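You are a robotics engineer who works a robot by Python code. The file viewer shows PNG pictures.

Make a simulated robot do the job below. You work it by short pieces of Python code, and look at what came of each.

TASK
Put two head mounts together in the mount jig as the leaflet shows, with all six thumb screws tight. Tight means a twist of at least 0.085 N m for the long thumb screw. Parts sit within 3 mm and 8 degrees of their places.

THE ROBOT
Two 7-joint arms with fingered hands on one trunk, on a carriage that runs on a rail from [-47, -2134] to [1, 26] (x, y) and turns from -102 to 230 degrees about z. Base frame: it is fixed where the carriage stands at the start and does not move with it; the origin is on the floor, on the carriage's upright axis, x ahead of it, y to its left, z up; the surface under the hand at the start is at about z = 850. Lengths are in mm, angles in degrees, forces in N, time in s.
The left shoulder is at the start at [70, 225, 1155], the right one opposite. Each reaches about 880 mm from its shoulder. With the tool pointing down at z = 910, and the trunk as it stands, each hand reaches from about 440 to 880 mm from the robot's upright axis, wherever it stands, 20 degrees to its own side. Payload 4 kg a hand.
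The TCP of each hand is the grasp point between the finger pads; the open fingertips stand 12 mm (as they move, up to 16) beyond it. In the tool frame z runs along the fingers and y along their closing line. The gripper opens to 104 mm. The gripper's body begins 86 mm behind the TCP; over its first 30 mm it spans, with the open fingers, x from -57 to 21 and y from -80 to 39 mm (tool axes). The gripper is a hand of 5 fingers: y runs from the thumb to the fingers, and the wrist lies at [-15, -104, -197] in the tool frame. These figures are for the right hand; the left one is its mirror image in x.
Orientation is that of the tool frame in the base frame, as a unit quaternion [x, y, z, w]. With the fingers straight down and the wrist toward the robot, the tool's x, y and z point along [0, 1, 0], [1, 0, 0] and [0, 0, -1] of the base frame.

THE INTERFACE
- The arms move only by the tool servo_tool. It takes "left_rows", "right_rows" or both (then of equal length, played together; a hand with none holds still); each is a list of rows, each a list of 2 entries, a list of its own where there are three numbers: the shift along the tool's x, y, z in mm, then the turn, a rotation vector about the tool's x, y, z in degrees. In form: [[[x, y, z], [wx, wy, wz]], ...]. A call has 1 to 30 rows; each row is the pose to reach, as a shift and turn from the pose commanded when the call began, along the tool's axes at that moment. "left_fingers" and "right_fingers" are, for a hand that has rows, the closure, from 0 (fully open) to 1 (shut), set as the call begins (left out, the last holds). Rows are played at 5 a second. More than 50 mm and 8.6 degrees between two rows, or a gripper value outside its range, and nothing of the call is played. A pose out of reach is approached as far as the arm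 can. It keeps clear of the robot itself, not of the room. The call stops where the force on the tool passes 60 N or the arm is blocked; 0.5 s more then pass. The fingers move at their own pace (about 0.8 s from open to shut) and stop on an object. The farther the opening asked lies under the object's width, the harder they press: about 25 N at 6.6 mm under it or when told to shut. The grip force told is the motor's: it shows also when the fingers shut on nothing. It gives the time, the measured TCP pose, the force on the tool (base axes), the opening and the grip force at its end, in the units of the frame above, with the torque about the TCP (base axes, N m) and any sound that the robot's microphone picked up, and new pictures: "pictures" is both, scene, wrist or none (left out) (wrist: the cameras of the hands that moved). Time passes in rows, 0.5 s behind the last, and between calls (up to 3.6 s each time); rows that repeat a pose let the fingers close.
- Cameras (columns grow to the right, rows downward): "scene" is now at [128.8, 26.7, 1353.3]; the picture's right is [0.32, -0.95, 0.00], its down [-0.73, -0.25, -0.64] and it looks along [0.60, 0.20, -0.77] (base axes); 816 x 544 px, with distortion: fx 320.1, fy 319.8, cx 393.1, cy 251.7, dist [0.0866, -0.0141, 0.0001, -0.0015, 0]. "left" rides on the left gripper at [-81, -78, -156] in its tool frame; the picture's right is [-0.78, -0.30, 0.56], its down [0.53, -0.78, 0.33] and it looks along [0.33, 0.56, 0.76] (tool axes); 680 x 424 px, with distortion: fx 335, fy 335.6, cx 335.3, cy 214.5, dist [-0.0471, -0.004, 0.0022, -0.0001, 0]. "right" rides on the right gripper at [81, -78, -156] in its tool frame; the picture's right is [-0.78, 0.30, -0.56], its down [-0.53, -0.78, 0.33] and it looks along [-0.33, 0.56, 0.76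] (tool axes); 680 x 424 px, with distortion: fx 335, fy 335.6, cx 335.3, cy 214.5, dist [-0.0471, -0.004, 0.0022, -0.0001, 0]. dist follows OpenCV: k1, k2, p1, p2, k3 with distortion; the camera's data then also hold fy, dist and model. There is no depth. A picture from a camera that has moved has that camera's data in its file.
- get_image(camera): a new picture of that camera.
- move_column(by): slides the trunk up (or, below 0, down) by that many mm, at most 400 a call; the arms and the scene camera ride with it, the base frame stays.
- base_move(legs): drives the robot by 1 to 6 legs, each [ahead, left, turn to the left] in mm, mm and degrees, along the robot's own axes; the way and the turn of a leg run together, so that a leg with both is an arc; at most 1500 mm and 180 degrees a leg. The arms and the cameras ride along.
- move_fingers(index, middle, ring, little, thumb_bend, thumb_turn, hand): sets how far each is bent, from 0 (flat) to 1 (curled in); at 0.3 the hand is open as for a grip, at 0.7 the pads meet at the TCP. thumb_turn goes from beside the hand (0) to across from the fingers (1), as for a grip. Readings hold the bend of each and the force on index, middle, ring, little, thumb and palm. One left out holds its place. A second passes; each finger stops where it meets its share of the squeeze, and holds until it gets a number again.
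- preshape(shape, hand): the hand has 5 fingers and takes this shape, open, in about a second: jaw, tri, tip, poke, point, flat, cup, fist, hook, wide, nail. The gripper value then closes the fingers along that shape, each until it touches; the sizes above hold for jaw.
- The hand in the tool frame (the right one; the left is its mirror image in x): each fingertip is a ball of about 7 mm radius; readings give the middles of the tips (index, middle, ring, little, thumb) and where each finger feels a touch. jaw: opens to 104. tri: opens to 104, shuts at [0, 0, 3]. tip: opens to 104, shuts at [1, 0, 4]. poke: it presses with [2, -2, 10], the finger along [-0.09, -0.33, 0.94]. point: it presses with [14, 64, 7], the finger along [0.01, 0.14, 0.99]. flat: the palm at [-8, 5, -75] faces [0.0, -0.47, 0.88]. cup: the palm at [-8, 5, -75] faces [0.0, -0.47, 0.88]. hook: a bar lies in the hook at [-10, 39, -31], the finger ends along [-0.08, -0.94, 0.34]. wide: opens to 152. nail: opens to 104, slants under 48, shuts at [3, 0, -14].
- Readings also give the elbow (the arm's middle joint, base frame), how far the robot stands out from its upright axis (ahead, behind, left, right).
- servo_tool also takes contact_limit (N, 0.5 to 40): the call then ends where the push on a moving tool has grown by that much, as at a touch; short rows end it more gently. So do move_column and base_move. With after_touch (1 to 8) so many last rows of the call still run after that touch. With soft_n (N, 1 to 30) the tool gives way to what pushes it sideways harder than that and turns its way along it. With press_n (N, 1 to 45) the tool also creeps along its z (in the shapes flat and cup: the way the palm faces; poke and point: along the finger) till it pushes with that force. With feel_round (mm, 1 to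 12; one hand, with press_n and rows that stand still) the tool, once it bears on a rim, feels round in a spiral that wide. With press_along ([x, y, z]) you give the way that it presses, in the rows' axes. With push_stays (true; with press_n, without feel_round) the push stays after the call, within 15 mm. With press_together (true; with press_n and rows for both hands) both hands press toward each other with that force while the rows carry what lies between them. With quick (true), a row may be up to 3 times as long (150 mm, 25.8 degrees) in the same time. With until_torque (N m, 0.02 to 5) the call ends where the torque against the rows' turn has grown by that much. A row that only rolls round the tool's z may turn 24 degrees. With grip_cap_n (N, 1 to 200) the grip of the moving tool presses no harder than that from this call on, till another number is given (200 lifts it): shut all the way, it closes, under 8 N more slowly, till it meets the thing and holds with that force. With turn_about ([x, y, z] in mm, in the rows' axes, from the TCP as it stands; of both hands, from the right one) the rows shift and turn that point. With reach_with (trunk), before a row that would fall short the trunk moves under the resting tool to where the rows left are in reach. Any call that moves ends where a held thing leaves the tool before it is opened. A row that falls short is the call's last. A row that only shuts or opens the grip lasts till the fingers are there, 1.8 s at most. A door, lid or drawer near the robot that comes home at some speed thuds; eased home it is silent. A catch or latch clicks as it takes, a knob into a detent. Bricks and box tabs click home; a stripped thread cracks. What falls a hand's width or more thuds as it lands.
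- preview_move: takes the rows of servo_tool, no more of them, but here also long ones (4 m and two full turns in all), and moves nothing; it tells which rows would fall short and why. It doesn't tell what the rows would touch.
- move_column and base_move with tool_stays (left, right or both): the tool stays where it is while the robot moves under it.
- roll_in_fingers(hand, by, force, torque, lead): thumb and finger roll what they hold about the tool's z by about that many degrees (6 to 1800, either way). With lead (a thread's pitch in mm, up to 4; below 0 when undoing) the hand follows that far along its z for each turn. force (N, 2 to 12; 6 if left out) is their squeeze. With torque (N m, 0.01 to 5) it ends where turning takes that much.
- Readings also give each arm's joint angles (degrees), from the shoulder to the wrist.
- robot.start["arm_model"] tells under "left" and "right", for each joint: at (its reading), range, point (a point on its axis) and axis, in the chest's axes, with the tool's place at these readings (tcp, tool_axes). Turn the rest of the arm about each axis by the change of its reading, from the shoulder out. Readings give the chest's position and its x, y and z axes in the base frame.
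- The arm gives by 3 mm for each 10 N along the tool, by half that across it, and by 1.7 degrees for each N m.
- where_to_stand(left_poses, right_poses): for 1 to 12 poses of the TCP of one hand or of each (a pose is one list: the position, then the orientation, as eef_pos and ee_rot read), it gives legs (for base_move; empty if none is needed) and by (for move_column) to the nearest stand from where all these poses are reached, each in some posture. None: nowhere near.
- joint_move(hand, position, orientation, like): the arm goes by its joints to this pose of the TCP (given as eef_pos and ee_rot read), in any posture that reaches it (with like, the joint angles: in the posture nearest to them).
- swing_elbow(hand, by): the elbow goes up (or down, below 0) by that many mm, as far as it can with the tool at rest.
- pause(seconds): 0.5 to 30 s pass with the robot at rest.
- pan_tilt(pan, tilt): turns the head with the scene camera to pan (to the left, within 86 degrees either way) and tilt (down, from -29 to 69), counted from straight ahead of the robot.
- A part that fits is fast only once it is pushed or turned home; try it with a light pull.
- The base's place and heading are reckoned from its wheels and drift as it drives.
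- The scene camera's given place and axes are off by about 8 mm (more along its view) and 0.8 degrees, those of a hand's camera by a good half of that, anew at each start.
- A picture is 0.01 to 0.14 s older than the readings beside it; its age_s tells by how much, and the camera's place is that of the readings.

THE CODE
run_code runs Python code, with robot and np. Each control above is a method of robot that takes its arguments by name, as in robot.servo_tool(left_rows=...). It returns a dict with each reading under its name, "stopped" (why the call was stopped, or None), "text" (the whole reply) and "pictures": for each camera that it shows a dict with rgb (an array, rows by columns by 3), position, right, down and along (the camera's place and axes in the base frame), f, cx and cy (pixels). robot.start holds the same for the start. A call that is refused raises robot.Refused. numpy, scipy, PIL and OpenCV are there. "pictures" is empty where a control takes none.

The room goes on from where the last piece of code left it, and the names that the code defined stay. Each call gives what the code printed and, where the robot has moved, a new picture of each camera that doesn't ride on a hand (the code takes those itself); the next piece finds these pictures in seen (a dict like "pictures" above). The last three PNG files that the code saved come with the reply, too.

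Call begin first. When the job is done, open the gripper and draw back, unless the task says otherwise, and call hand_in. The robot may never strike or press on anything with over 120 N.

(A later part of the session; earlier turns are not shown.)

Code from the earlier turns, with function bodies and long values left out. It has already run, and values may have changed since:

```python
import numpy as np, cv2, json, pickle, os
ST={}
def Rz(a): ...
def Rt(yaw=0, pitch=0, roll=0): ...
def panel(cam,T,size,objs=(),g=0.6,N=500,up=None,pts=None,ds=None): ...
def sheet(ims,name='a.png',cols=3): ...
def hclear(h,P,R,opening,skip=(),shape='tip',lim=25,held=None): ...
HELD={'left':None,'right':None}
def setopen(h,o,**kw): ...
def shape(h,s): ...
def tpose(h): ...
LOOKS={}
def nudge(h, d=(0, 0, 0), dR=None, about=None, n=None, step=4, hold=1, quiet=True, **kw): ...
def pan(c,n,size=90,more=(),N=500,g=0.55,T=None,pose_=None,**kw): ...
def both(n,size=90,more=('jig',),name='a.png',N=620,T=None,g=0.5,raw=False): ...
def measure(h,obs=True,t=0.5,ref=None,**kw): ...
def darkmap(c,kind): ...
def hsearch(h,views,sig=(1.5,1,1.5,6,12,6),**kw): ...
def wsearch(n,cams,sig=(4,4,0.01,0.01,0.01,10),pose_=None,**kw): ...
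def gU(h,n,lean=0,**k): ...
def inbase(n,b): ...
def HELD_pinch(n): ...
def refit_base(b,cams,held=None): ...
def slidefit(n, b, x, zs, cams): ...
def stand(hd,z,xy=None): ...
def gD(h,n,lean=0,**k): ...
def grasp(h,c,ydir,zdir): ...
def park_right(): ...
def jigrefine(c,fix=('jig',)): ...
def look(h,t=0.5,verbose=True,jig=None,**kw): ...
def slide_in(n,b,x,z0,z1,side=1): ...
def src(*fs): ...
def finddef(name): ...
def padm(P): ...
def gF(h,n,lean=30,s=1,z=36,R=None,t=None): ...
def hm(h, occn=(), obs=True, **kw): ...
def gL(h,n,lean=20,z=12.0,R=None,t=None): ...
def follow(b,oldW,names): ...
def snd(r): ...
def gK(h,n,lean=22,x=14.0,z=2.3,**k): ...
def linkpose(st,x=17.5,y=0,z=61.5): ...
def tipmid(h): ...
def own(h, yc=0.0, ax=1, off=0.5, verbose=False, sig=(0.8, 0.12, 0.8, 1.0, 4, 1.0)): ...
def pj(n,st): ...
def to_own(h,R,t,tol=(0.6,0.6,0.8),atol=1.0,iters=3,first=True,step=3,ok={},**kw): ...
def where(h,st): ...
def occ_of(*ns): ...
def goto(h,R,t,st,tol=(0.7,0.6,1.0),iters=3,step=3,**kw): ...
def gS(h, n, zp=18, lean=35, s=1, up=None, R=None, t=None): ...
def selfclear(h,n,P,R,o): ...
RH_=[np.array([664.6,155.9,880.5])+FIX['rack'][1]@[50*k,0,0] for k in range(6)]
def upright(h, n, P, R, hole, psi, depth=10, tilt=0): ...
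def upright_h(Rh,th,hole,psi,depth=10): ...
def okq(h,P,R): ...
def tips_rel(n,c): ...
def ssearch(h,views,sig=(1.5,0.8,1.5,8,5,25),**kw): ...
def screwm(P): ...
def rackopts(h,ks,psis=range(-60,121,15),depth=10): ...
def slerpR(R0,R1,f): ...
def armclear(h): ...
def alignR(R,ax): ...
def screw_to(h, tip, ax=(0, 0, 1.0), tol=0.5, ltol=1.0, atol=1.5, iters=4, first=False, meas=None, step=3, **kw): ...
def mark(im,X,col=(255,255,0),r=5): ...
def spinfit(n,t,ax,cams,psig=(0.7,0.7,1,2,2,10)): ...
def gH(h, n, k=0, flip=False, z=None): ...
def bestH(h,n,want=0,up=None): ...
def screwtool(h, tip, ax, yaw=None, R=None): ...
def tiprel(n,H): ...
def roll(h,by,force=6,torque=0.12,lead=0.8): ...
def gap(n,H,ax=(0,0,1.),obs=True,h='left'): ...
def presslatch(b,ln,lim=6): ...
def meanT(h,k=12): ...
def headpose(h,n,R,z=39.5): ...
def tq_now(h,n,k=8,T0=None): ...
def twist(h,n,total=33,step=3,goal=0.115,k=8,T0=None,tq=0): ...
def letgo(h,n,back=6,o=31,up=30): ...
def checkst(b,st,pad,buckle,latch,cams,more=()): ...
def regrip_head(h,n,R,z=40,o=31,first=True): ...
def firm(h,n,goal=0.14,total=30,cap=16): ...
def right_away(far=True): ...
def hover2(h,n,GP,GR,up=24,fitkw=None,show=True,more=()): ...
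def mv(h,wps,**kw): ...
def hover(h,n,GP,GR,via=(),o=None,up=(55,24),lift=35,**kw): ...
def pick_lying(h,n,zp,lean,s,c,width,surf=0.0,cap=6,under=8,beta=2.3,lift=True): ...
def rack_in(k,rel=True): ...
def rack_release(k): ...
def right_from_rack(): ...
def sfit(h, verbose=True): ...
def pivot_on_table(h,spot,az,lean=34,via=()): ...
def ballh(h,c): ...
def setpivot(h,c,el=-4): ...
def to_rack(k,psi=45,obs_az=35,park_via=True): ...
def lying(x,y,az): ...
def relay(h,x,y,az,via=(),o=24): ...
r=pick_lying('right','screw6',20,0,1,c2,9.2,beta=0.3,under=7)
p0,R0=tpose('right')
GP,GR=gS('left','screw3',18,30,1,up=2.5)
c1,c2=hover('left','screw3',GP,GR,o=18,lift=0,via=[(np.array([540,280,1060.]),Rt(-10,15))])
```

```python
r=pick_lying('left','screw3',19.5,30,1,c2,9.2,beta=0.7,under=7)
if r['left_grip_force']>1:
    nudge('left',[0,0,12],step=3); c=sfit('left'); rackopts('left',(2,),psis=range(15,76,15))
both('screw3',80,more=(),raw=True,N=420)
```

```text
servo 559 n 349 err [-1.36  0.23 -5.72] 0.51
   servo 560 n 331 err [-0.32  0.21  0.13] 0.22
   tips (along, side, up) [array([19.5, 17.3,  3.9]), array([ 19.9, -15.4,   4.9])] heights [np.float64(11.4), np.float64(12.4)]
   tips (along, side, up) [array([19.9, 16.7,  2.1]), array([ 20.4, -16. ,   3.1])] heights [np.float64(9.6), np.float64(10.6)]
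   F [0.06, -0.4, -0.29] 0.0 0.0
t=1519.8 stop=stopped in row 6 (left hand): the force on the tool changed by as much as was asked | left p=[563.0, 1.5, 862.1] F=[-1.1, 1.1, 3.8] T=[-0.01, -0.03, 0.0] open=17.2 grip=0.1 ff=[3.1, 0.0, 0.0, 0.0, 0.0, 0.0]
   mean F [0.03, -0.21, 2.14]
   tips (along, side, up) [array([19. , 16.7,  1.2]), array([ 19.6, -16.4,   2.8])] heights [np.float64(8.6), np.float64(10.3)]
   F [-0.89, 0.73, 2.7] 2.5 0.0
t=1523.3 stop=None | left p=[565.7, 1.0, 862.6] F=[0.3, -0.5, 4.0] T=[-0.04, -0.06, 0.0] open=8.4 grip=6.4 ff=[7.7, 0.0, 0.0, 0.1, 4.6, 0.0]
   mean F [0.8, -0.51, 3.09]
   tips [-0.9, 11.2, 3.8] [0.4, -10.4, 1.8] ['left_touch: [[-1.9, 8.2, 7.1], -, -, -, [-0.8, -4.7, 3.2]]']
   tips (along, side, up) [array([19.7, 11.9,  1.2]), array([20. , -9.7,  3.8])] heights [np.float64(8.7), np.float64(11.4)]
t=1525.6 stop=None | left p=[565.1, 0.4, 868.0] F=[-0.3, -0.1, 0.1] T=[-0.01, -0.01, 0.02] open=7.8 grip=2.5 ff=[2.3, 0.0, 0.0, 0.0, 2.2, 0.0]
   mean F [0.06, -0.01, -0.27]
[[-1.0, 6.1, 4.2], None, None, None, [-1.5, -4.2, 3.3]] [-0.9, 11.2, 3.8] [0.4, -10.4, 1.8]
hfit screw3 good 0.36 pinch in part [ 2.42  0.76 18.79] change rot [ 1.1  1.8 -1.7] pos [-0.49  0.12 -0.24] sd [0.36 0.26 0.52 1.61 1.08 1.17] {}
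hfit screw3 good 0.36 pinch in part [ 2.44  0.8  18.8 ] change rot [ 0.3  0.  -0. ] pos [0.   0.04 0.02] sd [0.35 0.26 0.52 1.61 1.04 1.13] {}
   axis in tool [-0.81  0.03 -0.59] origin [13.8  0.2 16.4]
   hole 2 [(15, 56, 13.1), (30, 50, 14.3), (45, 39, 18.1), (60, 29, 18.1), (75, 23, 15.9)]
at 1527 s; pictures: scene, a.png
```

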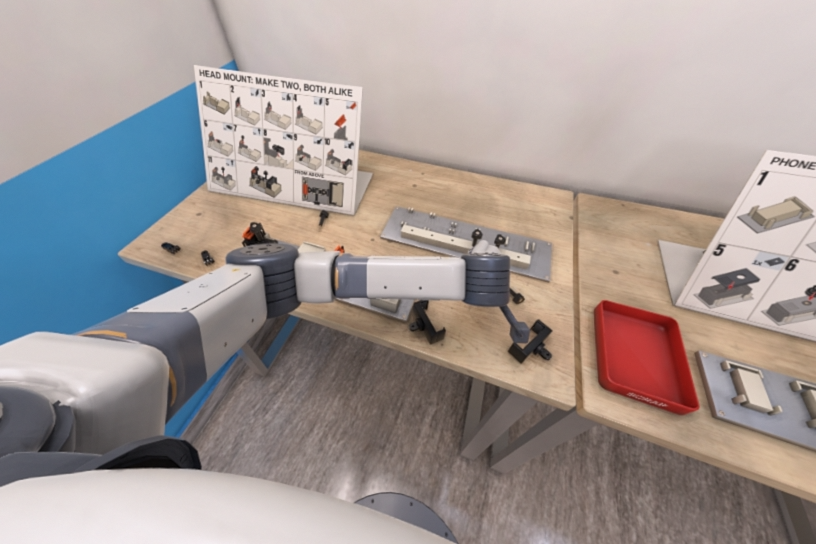

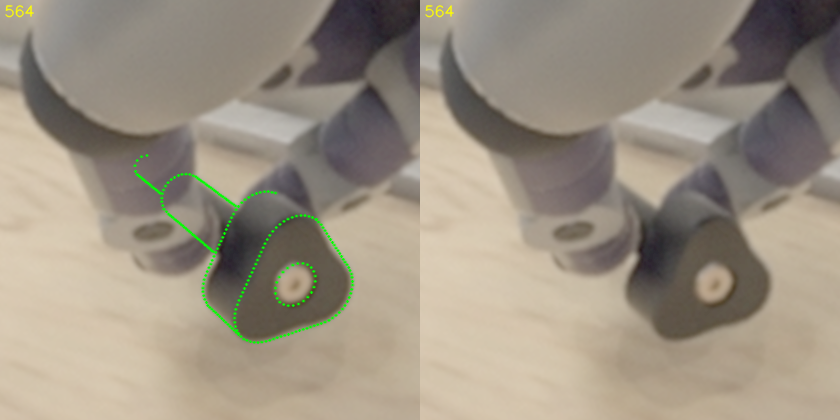

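```python
def to_rack_in(k,psi=40,**kw):
    to_rack(k,psi,**kw); n=HELD['left'][0]
    PF,PR=screwtool('left',RH_[k]-[0,0,11],[0,0,1],R=tpose('left')[1]); cl_=hclear('left',PF,PR,9,skip=(n,)); print(cl_[:3])
    if cl_ and cl_[0][0]<3: return False
    ok=rack_in(k); print(ok); return ok
ok=to_rack_in(2)
```

```text
[(18.1, 'thumb', 'rack'), (19.9, 'ring', 'rack'), (20.1, 'index', 'rack')]
  path: near [] margin 27 q [24, 15, -34, 99, -8, -56, 101] 
[24.6, 15.8, -35.7, 98.7, -8.2, -55.6, 103.2] [2.2, 0.1, 0.0, 0.2, 2.0, 0.1] []
  path: near [] margin 16 q [74, 82, -74, 128, 52, -52, 48] 
  obs 0.87 [689.  -7. 972.] [69, 29, -91, 91, -4, -30, 25] 52 ((33, 19, 202), array([224., 143.]), 31) of 36
  obs 0.9 [703. -36. 947.] [73, 28, -92, 85, 25, -33, 13] 51 ((38, 27, 200), array([252.,  93.]), 51) of 36
  path: near [] margin 16 q [59, 29, -78, 91, 3, -30, 8] 
loc 565 right n 34 d [ 0.16  0.67 -1.01 -0.01 -0.01 -0.09] sd 0.31 tcp [685.34  -7.64 973.23]
ssearch [ 0.9  0.1  1.   0.3  4.4 -4.8] 775 -> 855
hfit screw3 good 0.25 pinch in part [ 2.89  0.77 20.19] change rot [-0.5  0.3  1.1] pos [-0.09 -0.55  0.19] sd [0.24 0.41 0.33 1.76 0.5  1.28] {}
hfit screw3 good 0.25 pinch in part [ 2.88  0.58 19.93] change rot [-0.6 -0.1  0.3] pos [-0.21 -0.17 -0.17] sd [0.23 0.38 0.29 1.63 0.45 1.26] {}
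[(17.6, 'thumb', 'rack'), (20.6, 'little', 'rack'), (20.7, 'index', 'rack')]
   tip err [  1.3    0.89 -18.14] tilt 2.5
   tip err [-0.09  0.87 -0.53] tilt 0.1
   tip err [-0.01  0.75  0.53] tilt 0.1
   tip err [ 0.19 -0.12 -0.58] tilt 0.3
t=1548.7 stop=stopped in row 9 (left hand): the force on the tool changed by as much as was asked | left p=[658.0, 60.2, 919.6] F=[0.6, 0.3, 1.8] T=[-0.02, 0.0, 0.02] open=7.3 grip=3.4 ff=[2.5, 0.0, 0.0, 0.0, 2.4, 0.0]
   tip [ 0.  -0.6  0. ] [-0.003 -0.001  1.   ] F [0.15, 0.35, 0.98]
False
at 1549 s; pictures: scene, b.png, a.png
```

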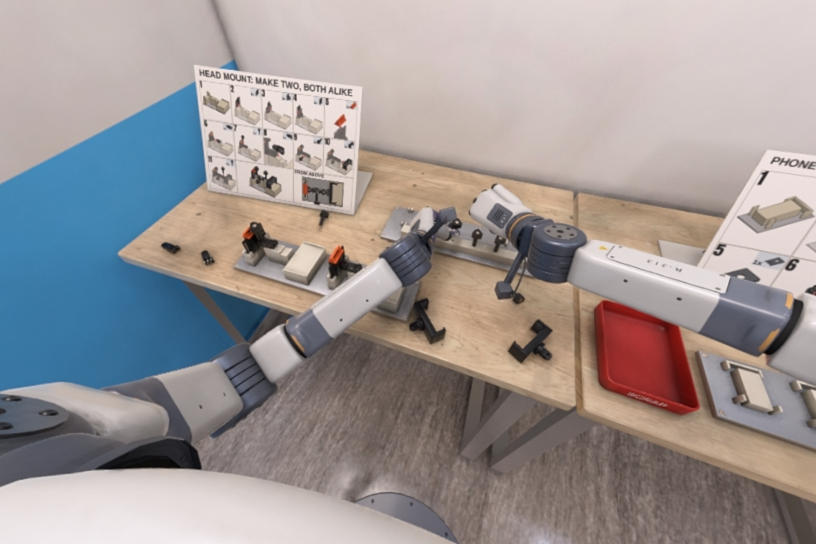

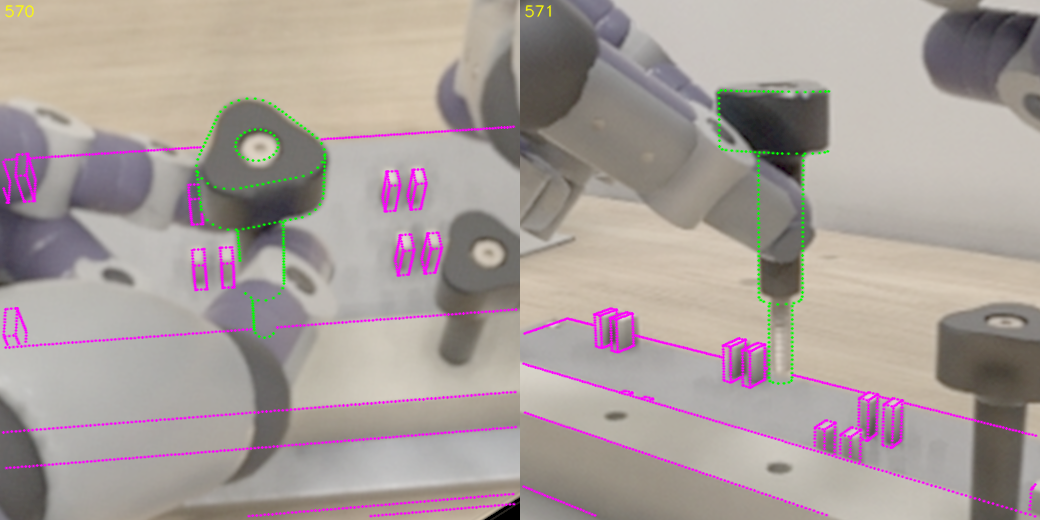

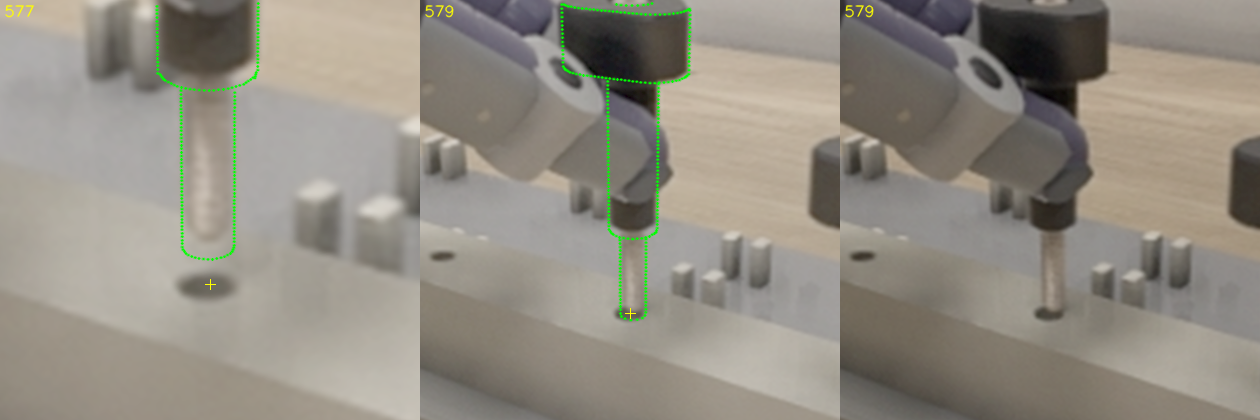

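```python
co=measure.co; T=RH_[2]+[0,0,3]
sheet([panel(LOOKS[577],T,24,g=0.8,N=500),panel(co,T,24,g=0.8,N=500),pan(measure.c,'screw3',60,more=(),N=500)],'a.png',3)
print(co['position']-RH_[2]); n,Rh,th=HELD['left']; print(Rh[:,2],th,tipmid('left'))
```

```text
[-162.505 -105.348   98.78 ]
[-0.808  0.071 -0.584] [13.823 -0.896 16.983] [-1.2   0.65  2.7 ]
at 1549 s; pictures: a.png
```

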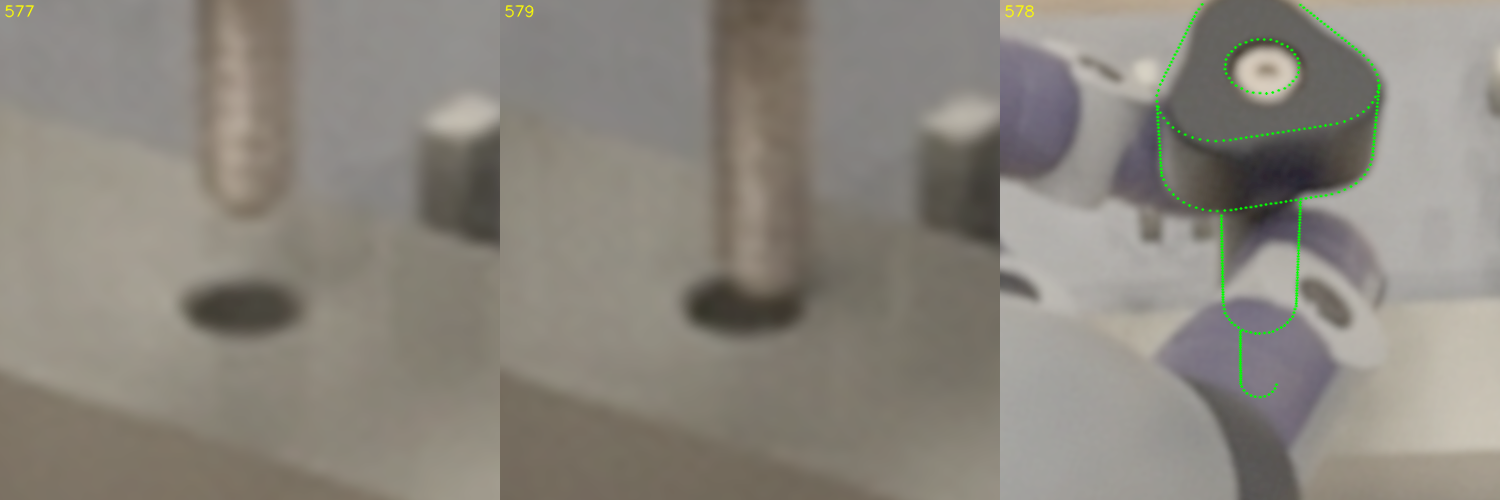

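```python
nudge('left',[0,0,2],step=1)
nudge('left',[-2.4,-0.4,0],step=1,hold=2); ca=look('right',0.5,verbose=False)
r=nudge('left',[0,0,-5],step=0.8,contact_limit=1.8,hold=2,quiet=False); cb=look('right',0.5,verbose=False)
sheet([panel(ca,T,24,g=0.8,N=420),panel(cb,T,24,g=0.8,N=420)],'a.png',2)
```

```text
t=1553.8 stop=None | left p=[656.1, 59.4, 917.3] F=[-0.1, -0.6, 0.5] T=[-0.01, 0.02, 0.01] open=7.4 grip=2.9 ff=[2.2, 0.0, 0.1, 0.1, 2.2, 0.1]
   mean F [-0.42, -0.11, -0.28]
at 1554 s; pictures: scene, a.png
```

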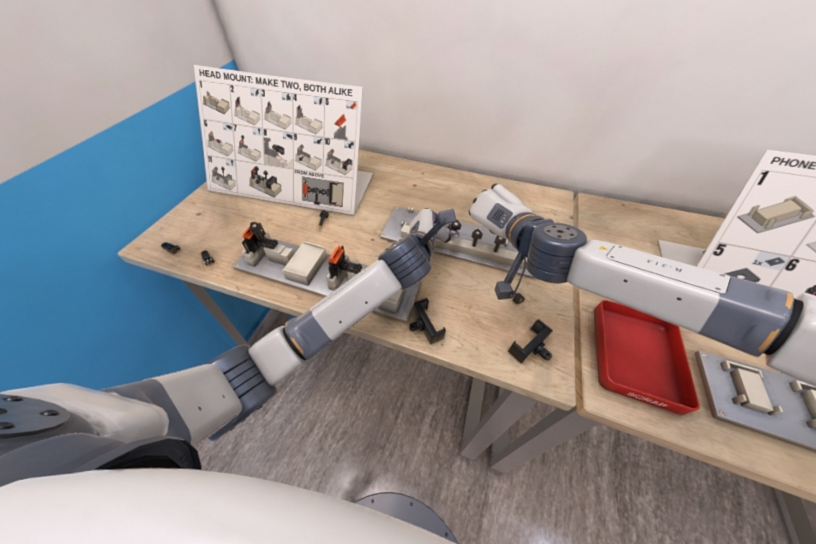

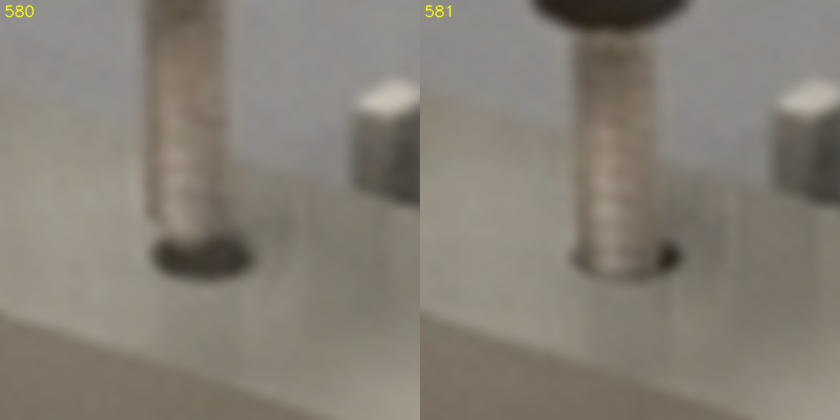

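```python
r=nudge('left',[0.3,-0.3,-8],step=1,contact_limit=1.8,hold=2,quiet=False)
assert not r['stopped']
rack_release(2)
right_from_rack()
GP,GR=gS('left','screw6',19,30,1,up=2.5); print(okq('left',GP,GR),hclear('left',GP,GR,18,skip=('screw6',))[:4],selfclear('left','screw6',GP,GR,7))
import shutil; shutil.copy('a.png','b.png')
c1,c2=hover('left','screw6',GP,GR,o=18,lift=20,via=[(np.array([580,20,1000.]),slerpR(tpose('left')[1],GR,0.6))])
```

```text
t=1556.7 stop=None | left p=[654.9, 59.2, 908.9] F=[-0.3, -1.2, 0.3] T=[-0.02, 0.01, 0.02] open=7.3 grip=2.6 ff=[2.5, 0.0, 0.0, 0.0, 2.4, 0.0]
   mean F [-0.16, -0.09, -0.11]
t=1558.2 stop=None | left p=[654.9, 59.2, 909.0] F=[0.1, -0.8, -0.3] T=[0.03, -0.01, -0.01] open=20.6 grip=0.0 ff=[0.1, 0.0, 0.0, 0.0, 0.1, 0.0]
   mean F [0.03, -0.16, 0.05]
screw3 score 0.45 shoulder [662.4   55.78 880.46] axis [-0.007 -0.005  1.   ] lobe az 16.6
   off hole [ 0.1 -0.1 -0. ]
  path: near [] margin 15 q [68, 87, -51, 124, 64, -72, 49] 
(27, [58, 4, -87, 82, 14, -71, 33]) [(0.7, 'thumb', 'table'), (2.5, 'index', 'table'), (13.5, 'index2', 'table'), (18.7, 'thumb2', 'table')] (np.float64(0.7), np.str_('thumb'))
  path: near [] margin 28 q [63, 5, -85, 88, 19, -77, 31] 
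loc 584 left n 447 d [ 0.72  0.26  0.31 -0.03 -0.02  0.08] sd 0.11 tcp [571.92 -93.61 918.64]
  path: near [] margin 27 q [57, 4, -81, 85, 13, -75, 28] 
loc 585 left n 343 d [-0.4  -0.06 -0.05 -0.02 -0.04 -0.08] sd 0.1 tcp [574.05 -96.32 889.19]
screw6 fit n=273 good=0.63 rms=0.16 t=[587.45 -80.59 855.3 ] eul=[ -3.8 -81.9  49. ] sd=[0.32 0.24 0.26 0.75 0.64 0.34]
[56.9, 3.5, -81.4, 84.8, 13.1, -75.4, 28.1]
at 1580 s; pictures: scene, b.png, a.png
```

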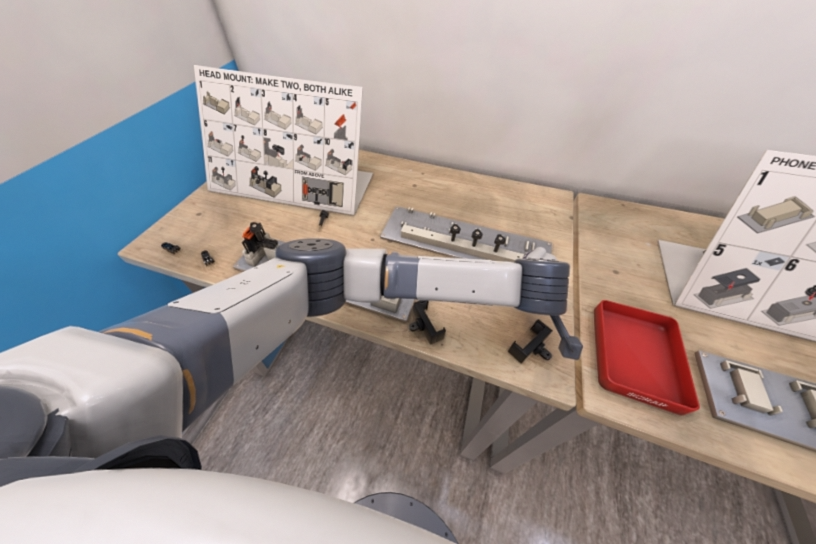

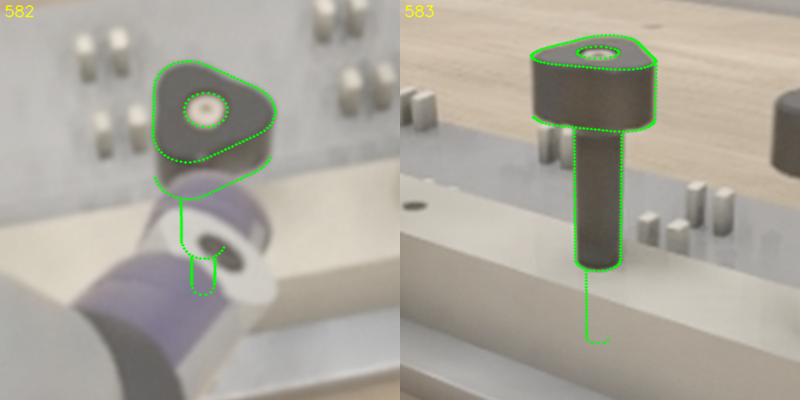

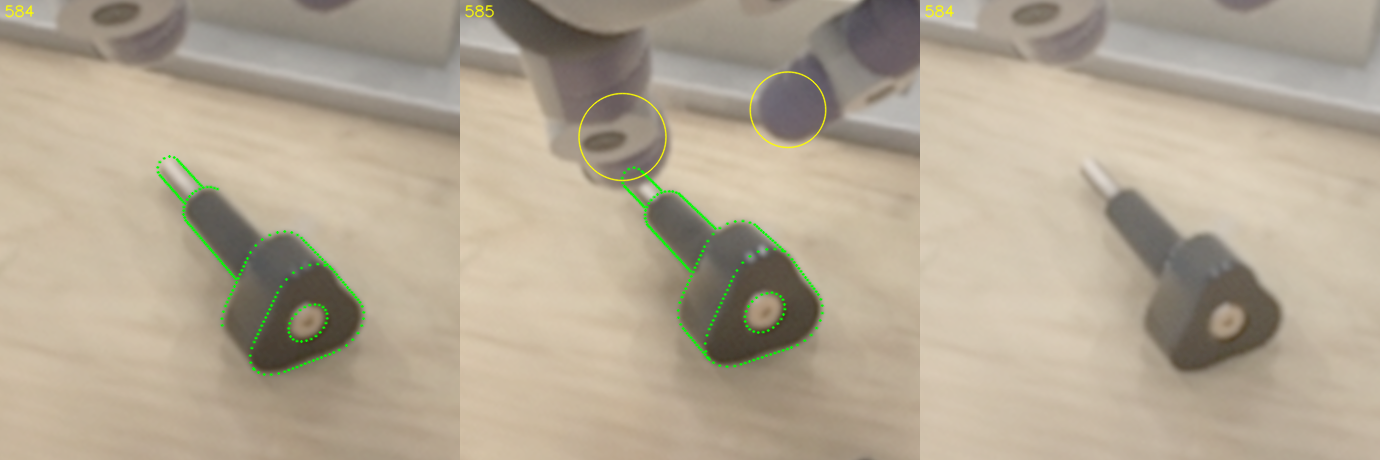

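```python
r=pick_lying('left','screw6',20,30,1,c2,9.2,beta=0.0,under=7)
assert r['left_grip_force']>1
nudge('left',[0,0,12],step=3); c=sfit('left'); both('screw6',80,more=(),raw=True,N=380,name='c.png')
ok=to_rack_in(1)
```

```text
servo 586 n 263 err [-2.3   0.34 -3.99] 0.25
   servo 587 n 236 err [ 1.16 -0.96  0.63] 0.3
   servo 588 n 240 err [0.45 1.54 0.58] 0.22
   servo 589 n 240 err [-0.4  -0.42 -0.53] 0.19
   tips (along, side, up) [array([19.5, 15.5,  3.3]), array([ 19.3, -16.8,   5.6])] heights [np.float64(10.8), np.float64(13.1)]
   tips (along, side, up) [array([19.5, 15.5,  2.2]), array([ 19.3, -16.8,   4.6])] heights [np.float64(9.7), np.float64(12.0)]
   F [-0.23, -0.01, -0.22] 0.1 0.1
   tips (along, side, up) [array([20.7, 16. ,  1.1]), array([ 20.5, -16.3,   3.5])] heights [np.float64(8.8), np.float64(11.1)]
   F [0.08, -0.23, 0.38] 0.0 0.1
   tips (along, side, up) [array([20.1, 15.2,  2.1]), array([ 20.1, -17.1,   3. ])] heights [np.float64(9.6), np.float64(10.6)]
   F [-0.17, 0.02, 1.24] 1.0 0.2
t=1594.1 stop=None | left p=[572.0, -96.0, 863.1] F=[0.0, 0.7, 2.7] T=[-0.01, -0.02, 0.04] open=5.2 grip=3.9 ff=[5.4, 0.1, 0.0, 0.1, 3.1, 0.0]
   mean F [0.21, -0.03, 2.19]
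   tips [-1.6, 9.7, 4.2] [-0.7, -11.7, 3.2] ['left_touch: [[-2.7, 7.0, 7.0], -, -, -, [-1.8, -6.3, 4.5]]']
   tips (along, side, up) [array([21. ,  9.2,  0.8]), array([ 20.9, -12.2,   2.1])] heights [np.float64(8.5), np.float64(9.8)]
t=1596.5 stop=None | left p=[573.5, -95.3, 869.9] F=[0.9, -0.8, -0.9] T=[-0.01, 0.02, -0.01] open=4.8 grip=3.0 ff=[2.6, 0.1, 0.1, 0.1, 2.8, 0.0]
   mean F [-0.14, -0.17, -0.09]
[[-1.9, 3.3, 4.6], None, None, None, [-0.6, -4.9, 4.0]] [-1.0, 10.2, 3.6] [0.2, -11.6, 3.1]
hfit screw6 good 0.22 pinch in part [ 2.48 -0.67 18.58] change rot [ 2.4 -0.3 -4.4] pos [-1.33  0.26 -1.05] sd [0.45 0.27 0.58 2.23 1.54 1.52] {}
hfit screw6 good 0.25 pinch in part [ 2.39 -0.62 18.57] change rot [ 1.5  0.5 -0.5] pos [ 0.05  0.05 -0.07] sd [0.41 0.27 0.56 2.02 1.35 1.39] {}
   axis in tool [-0.78  0.11 -0.61] origin [13.1 -2.7 16.5]
[(16.6, 'thumb', 'rack'), (20.7, 'index', 'rack'), (22.2, 'little', 'rack')]
  path: near [] margin 27 q [21, 19, -30, 101, -7, -52, 97] 
[23.4, 22.6, -35.1, 101.2, -7.7, -53.4, 102.6] [2.6, 0.0, 0.0, 0.1, 2.7, 0.0] []
  path: near [] margin 16 q [74, 82, -74, 128, 52, -52, 49] 
  obs 0.95 [690.  43. 972.] [69, 22, -93, 86, -5, -33, 28] 45 ((33, 19, 202), array([224., 143.]), 34) of 48
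  obs 1.03 [704.  14. 947.] [73, 20, -93, 80, 23, -35, 16] 43 ((38, 27, 200), array([252.,  93.]), 53) of 48
  path: near [] margin 16 q [59, 21, -79, 86, 1, -32, 9] 
loc 595 right n 43 d [ 0.9  -0.65  0.21  0.08  0.07 -0.05] sd 0.3 tcp [689.35  36.79 972.84]
ssearch [ 1.2 -0.2  1.7  0.1  0.8 -3.1] 575 -> 768
hfit screw6 good 0.29 pinch in part [ 3.51 -0.81 20.2 ] change rot [-0.4  1.3  1.6] pos [-0.58 -0.39  0.11] sd [0.13 0.33 0.19 1.35 0.36 1.14] {}
hfit screw6 good 0.33 pinch in part [ 3.3  -0.8  19.87] change rot [-0.5 -0.6  1. ] pos [-0.13  0.05 -0.36] sd [0.13 0.31 0.19 1.31 0.33 1.08] {}
[(17.4, 'thumb', 'rack'), (20.7, 'index', 'rack'), (21.5, 'little', 'rack')]
   tip err [  1.35  -0.41 -17.39] tilt 2.3
   tip err [-1.03 -1.96 -4.16] tilt 1.3
   tip err [ 0.06  0.98 -0.42] tilt 0.6
   tip err [-0.68 -0.3  -0.43] tilt 0.6
hfit screw6 good 0.36 pinch in part [ 3.22 -1.04 19.67] change rot [-1.5  0.   3.1] pos [-0.13 -0.8  -0.33] sd [0.12 0.28 0.15 1.28 0.27 0.97] {}
   tip err [-1.25 -2.29 -0.69] tilt 3.9
   tip [-0.   0.4 -2.6] [-0.058 -0.05   0.997] F [0.1, -0.35, 0.31]
   tip [  0.    0.  -10.7] [-0.031 -0.048  0.998] F [-0.24, 0.02, 0.18]
True
at 1625 s; pictures: scene, c.png, b.png, a.png
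```

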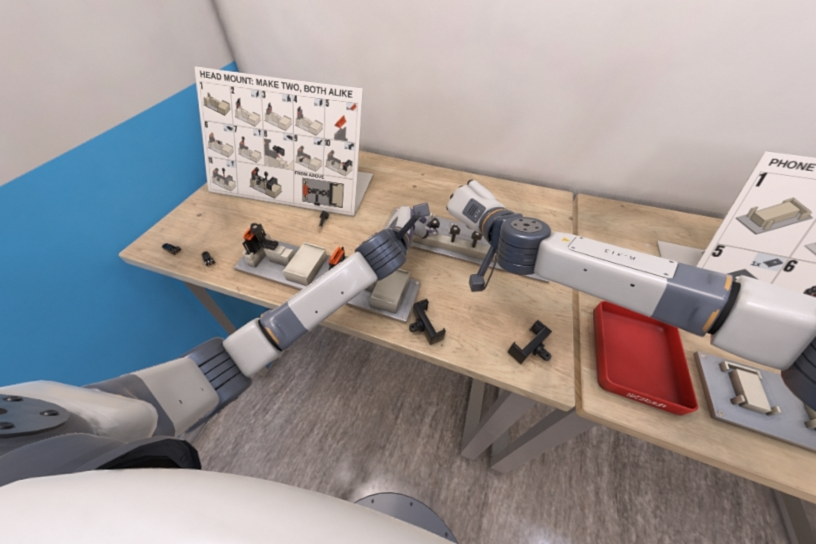

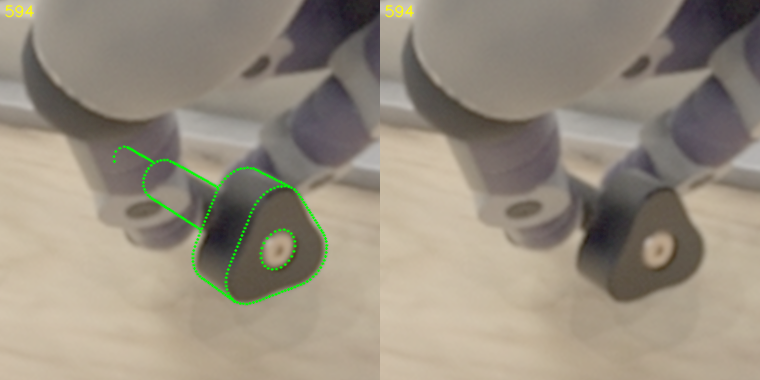

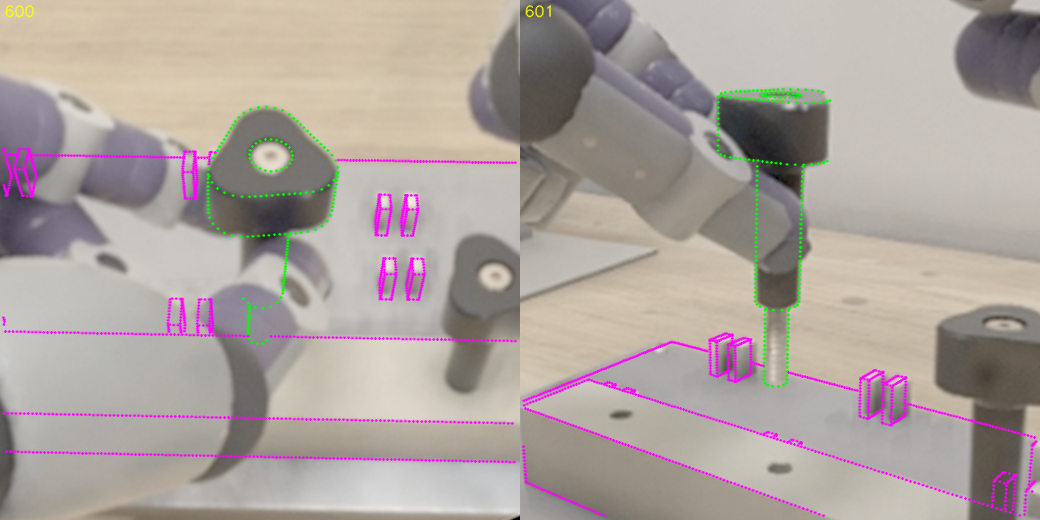

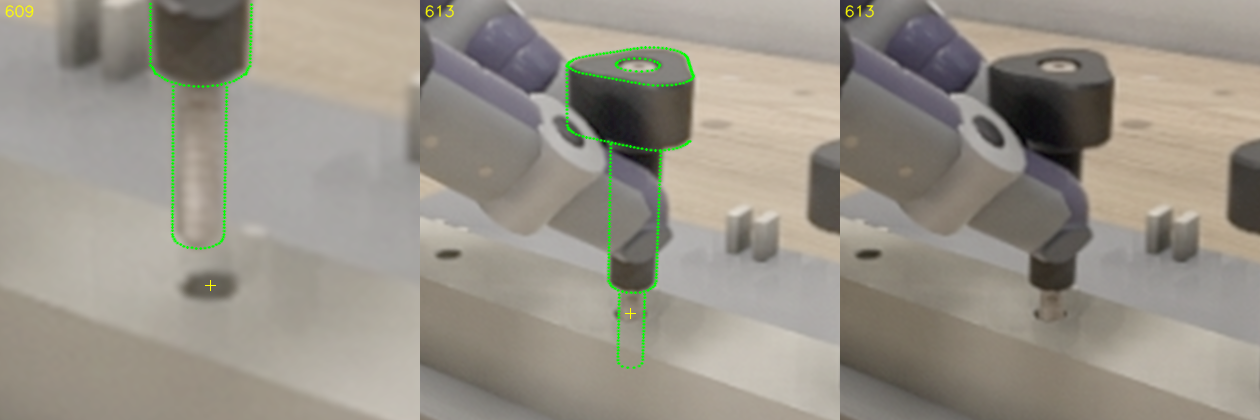

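```python
rack_release(1)
right_from_rack()
for s in (1,-1):
    for lean in (-20,-10,-5,0):
        P,R=gS('left','screw1',20,lean,s,up=1); print(s,lean,okq('left',P,R),okq('left',P+[0,0,45],R),[tuple(map(str,x)) for x in hclear('left',P,R,18,skip=('screw1',)) if x[2]!='table'][:3])
```

```text
t=1626.5 stop=None | left p=[658.9, 110.1, 909.8] F=[0.2, 0.0, 0.2] T=[0.04, 0.0, -0.01] open=21.1 grip=0.0 ff=[0.0, 0.0, 0.1, 0.1, 0.1, 0.0]
   mean F [-0.09, -0.08, -0.08]
screw6 score 0.48 shoulder [663.4  105.64 880.43] axis [-0.004 -0.001  1.   ] lobe az 5.9
   off hole [-0.1 -0.3 -0.1]
  path: near [] margin 15 q [64, 87, -49, 124, 63, -71, 49] 
1 -20 (23, [60, 39, -76, 72, 31, -92, 143]) (20, [36, -3, 13, 76, -47, -90, 87]) [('23.8', 'thumb', 'leaf')]
1 -10 (23, [68, 36, -85, 62, 43, -92, 135]) (20, [43, -3, 16, 67, -51, -94, 82]) [('24.2', 'thumb', 'leaf')]
1 -5 (22, [71, 33, -89, 57, 49, -93, 131]) (19, [76, 36, -92, 62, 53, -96, 131]) [('24.2', 'thumb', 'leaf')]
1 0 (22, [73, 30, -92, 49, 54, -93, 125]) (18, [78, 33, -95, 55, 58, -97, 126]) [('11.3', 'cam', 'leaf'), ('24.1', 'thumb', 'leaf')]
-1 -20 (53, [50, 48, -49, 55, 102, -62, -99]) (51, [53, 51, -50, 60, 102, -64, -94]) [('0.7', 'cam', 'screw2'), ('16.5', 'cam', 'latch2'), ('24.4', 'cam', 'base1')]
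-1 -10 (38, [57, 41, -51, 40, 101, -73, -99]) (40, [60, 45, -52, 47, 101, -75, -93]) [('20.3', 'little', 'leaf'), ('24.6', 'ring', 'leaf'), ('24.7', 'index', 'leaf')]
-1 -5 (27, [62, 36, -52, 29, 100, -79, -101]) (35, [64, 41, -57, 38, 103, -80, -94]) [('14.4', 'little', 'leaf'), ('20.4', 'ring', 'leaf'), ('24.7', 'index', 'leaf')]
-1 0 None (22, [70, 35, -63, 24, 106, -85, -98]) [('8.6', 'little', 'leaf'), ('16.1', 'ring', 'leaf'), ('24.3', 'palm', 'leaf')]
at 1636 s; pictures: scene, a.png
```

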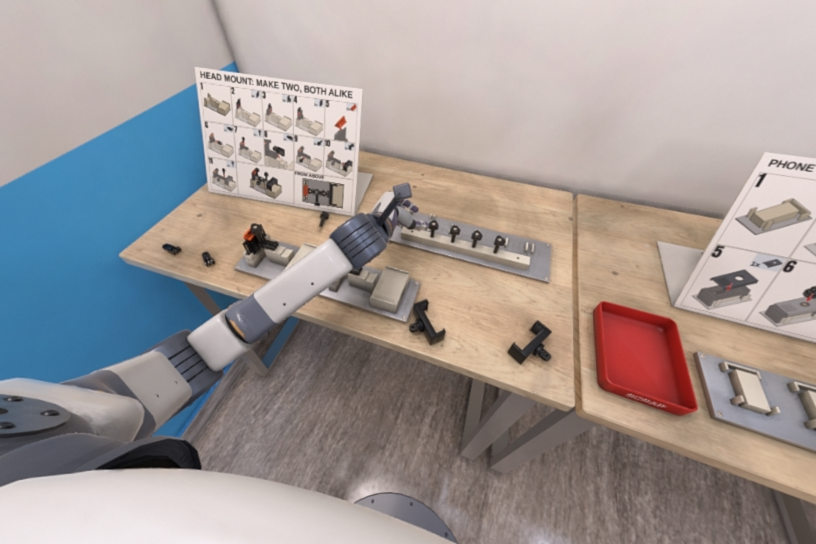

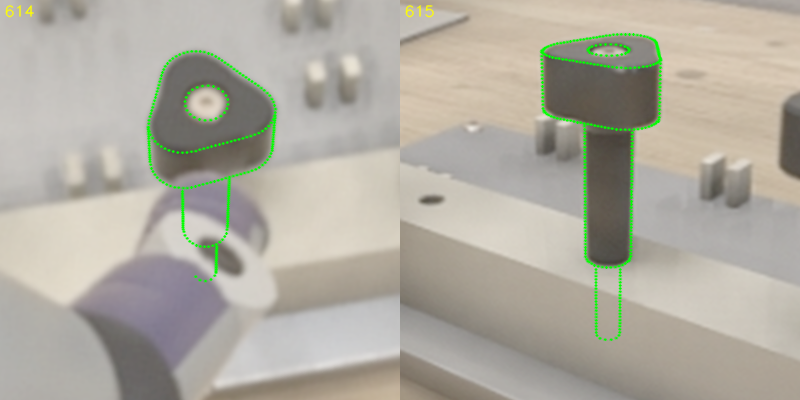

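```python
GP,GR=gS('left','screw1',20,-10,1,up=1); p0,R0=tpose('left'); setopen('left',18)
mv('left',[(p0+[-10,10,40],R0),(np.array([600,260,1040.]),Rt(0,10))]); print(ST['left_joint angles'])
mv('left',[(GP+[-15,0,140],Rz(-60)@GR),(GP+[-5,0,85],GR),(GP+[0,0,55],GR)]); print(ST['left_joint angles'],armclear('left'))
c1,c2=hover2('left','screw1',GP,GR)
```

```text
path: near [] margin 29 q [50, 53, -45, 113, 38, -75, 47] 
[47.8, 52.3, -42.4, 113.0, 38.0, -76.0, 45.2]
  path: near [] margin 10 q [66, 37, -72, 68, 37, -102, 130] 
[50.7, 29.5, -40.4, 69.0, 10.3, -108.3, 114.9] []
loc 616 left n 445 d [-0.37 -0.07  1.32 -0.05 -0.04 -0.03] sd 0.13 tcp [646.5  393.12 918.67]
  path: near [] margin 8 q [48, 27, -39, 65, 7, -105, 115] 
loc 617 left n 383 d [-0.3   0.13 -0.12  0.01 -0.11  0.03] sd 0.12 tcp [647.96 392.81 887.47]
screw1 fit n=329 good=0.34 rms=0.16 t=[629.16 390.19 855.16] eul=[   1.5  -82.1 -171.1] sd=[0.14 0.21 0.29 1.35 0.65 0.42]
[49.3, 28.0, -40.7, 65.1, 9.3, -104.5, 115.7]
at 1648 s; pictures: scene, a.png
```

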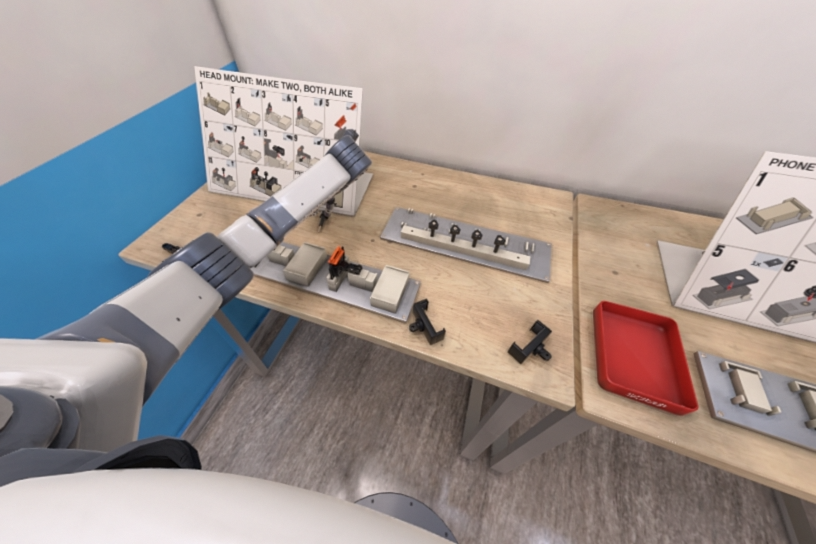

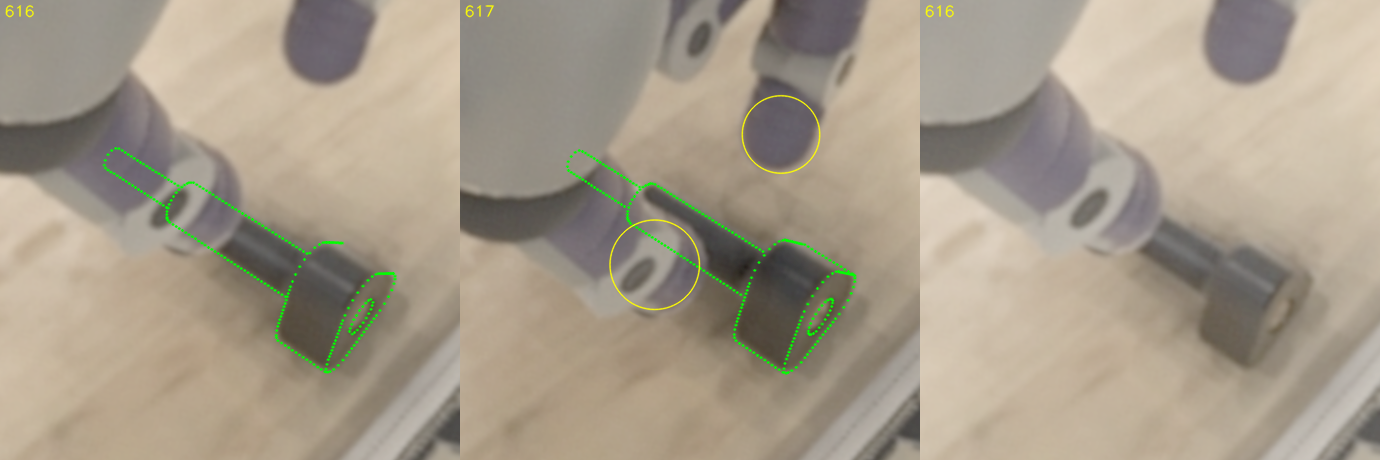

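```python
r=pick_lying('left','screw1',20,-10,1,c2,9.2,beta=0.0,under=7)
assert r['left_grip_force']>1
c=sfit('left'); both('screw1',80,more=(),raw=True,N=380,name='b.png')
p0,R0=tpose('left')
mv('left',[(p0+[-5,0,45],R0),(p0+[-25,-5,110],Rz(-55)@R0),(np.array([590,250,1020.]),Rz(-100)@R0),(np.array([570,60,990.]),Rz(-125)@R0)],step=22,astep=6)
print(ST['left_joint angles'],ST['left_grip_force'])
relay('left',565,0,-130)
```

```text
servo 618 n 380 err [-1.26  0.38 -3.76] 0.38
   servo 619 n 361 err [ 0.09 -0.48  0.69] 0.5
   tips (along, side, up) [array([21.2, 17.1,  2.5]), array([ 20.1, -17. ,   3.6])] heights [np.float64(10.0), np.float64(10.9)]
   tips (along, side, up) [array([21.1, 17.1,  1.5]), array([ 20. , -17. ,   2.6])] heights [np.float64(9.0), np.float64(10.0)]
   F [0.03, 0.26, -0.13] 0.0 0.1
   tips (along, side, up) [array([20.9, 16.8,  1. ]), array([ 19.9, -16.8,   1.9])] heights [np.float64(8.5), np.float64(9.2)]
   F [0.73, -0.27, 2.32] 0.0 2.4
t=1656.9 stop=None | left p=[647.4, 395.2, 861.0] F=[-0.9, 1.2, 1.0] T=[-0.01, 0.02, -0.01] open=5.2 grip=2.7 ff=[3.1, 0.0, 0.1, 0.0, 2.8, 0.0]
   mean F [0.02, 0.04, 0.79]
   tips [-0.2, 8.5, 5.1] [0.4, -11.2, 2.8] ['left_touch: [[-0.2, 3.9, 4.4], -, -, -, [0.0, -6.1, 3.5]]']
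   tips (along, side, up) [array([19.5,  9.3, -0. ]), array([ 18.7, -10.4,   2.1])] heights [np.float64(7.3), np.float64(9.3)]
t=1659.4 stop=None | left p=[647.6, 395.8, 867.4] F=[-0.5, 0.5, -0.5] T=[0.0, -0.03, -0.01] open=6.2 grip=3.4 ff=[2.5, 0.0, 0.1, 0.1, 2.4, 0.0]
   mean F [-0.21, 0.25, -0.21]
[[-1.4, 4.9, 4.4], None, None, None, [-0.9, -5.6, 3.8]] [-0.2, 8.5, 5.1] [-1.3, -11.7, 0.7]
hfit screw1 good 0.18 pinch in part [ 1.19 -1.17 19.  ] change rot [-0.5  1.9 -1.6] pos [-0.25  0.13 -0.49] sd [0.3  0.25 0.57 2.58 1.74 0.96] {}
hfit screw1 good 0.19 pinch in part [ 1.18 -1.14 19.22] change rot [-0.1  2.1 -0.9] pos [ 0.22  0.01 -0.04] sd [0.28 0.25 0.57 2.61 1.51 0.95] {}
   axis in tool [-0.99  0.05  0.11] origin [19.2 -2.1  2.4]
  path: near [] margin 7 q [62, 37, -66, 104, 55, -65, 41] 
[51.6, 31.5, -51.1, 103.9, 49.6, -73.8, 34.1] 3.1
  path: near [] margin 39 q [53, 27, -68, 89, 59, -53, 15] 
   servo 624 n 626 err [  1.33  -2.74 -13.72] 0.55
   servo end 625 [ 0.22 -0.34 -1.23] 0.35
   ball height 7.9 [0.4, 0.16, 1.12]
t=1678.6 stop=None | left p=[566.2, -0.5, 862.6] F=[0.3, 1.4, 3.8] T=[0.1, 0.09, -0.02] open=25.1 grip=0.0 ff=[0.1, 0.0, 0.1, 0.1, 3.3, 0.0]
   mean F [0.68, -0.31, 2.55]
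screw1 fit n=168 good=0.43 rms=0.17 t=[578.91  12.93 855.3 ] eul=[ -0.2 -82.1  45.1] sd=[0.21 0.22 0.1  0.47 0.46 0.52]
at 1681 s; pictures: scene, b.png, a.png
```

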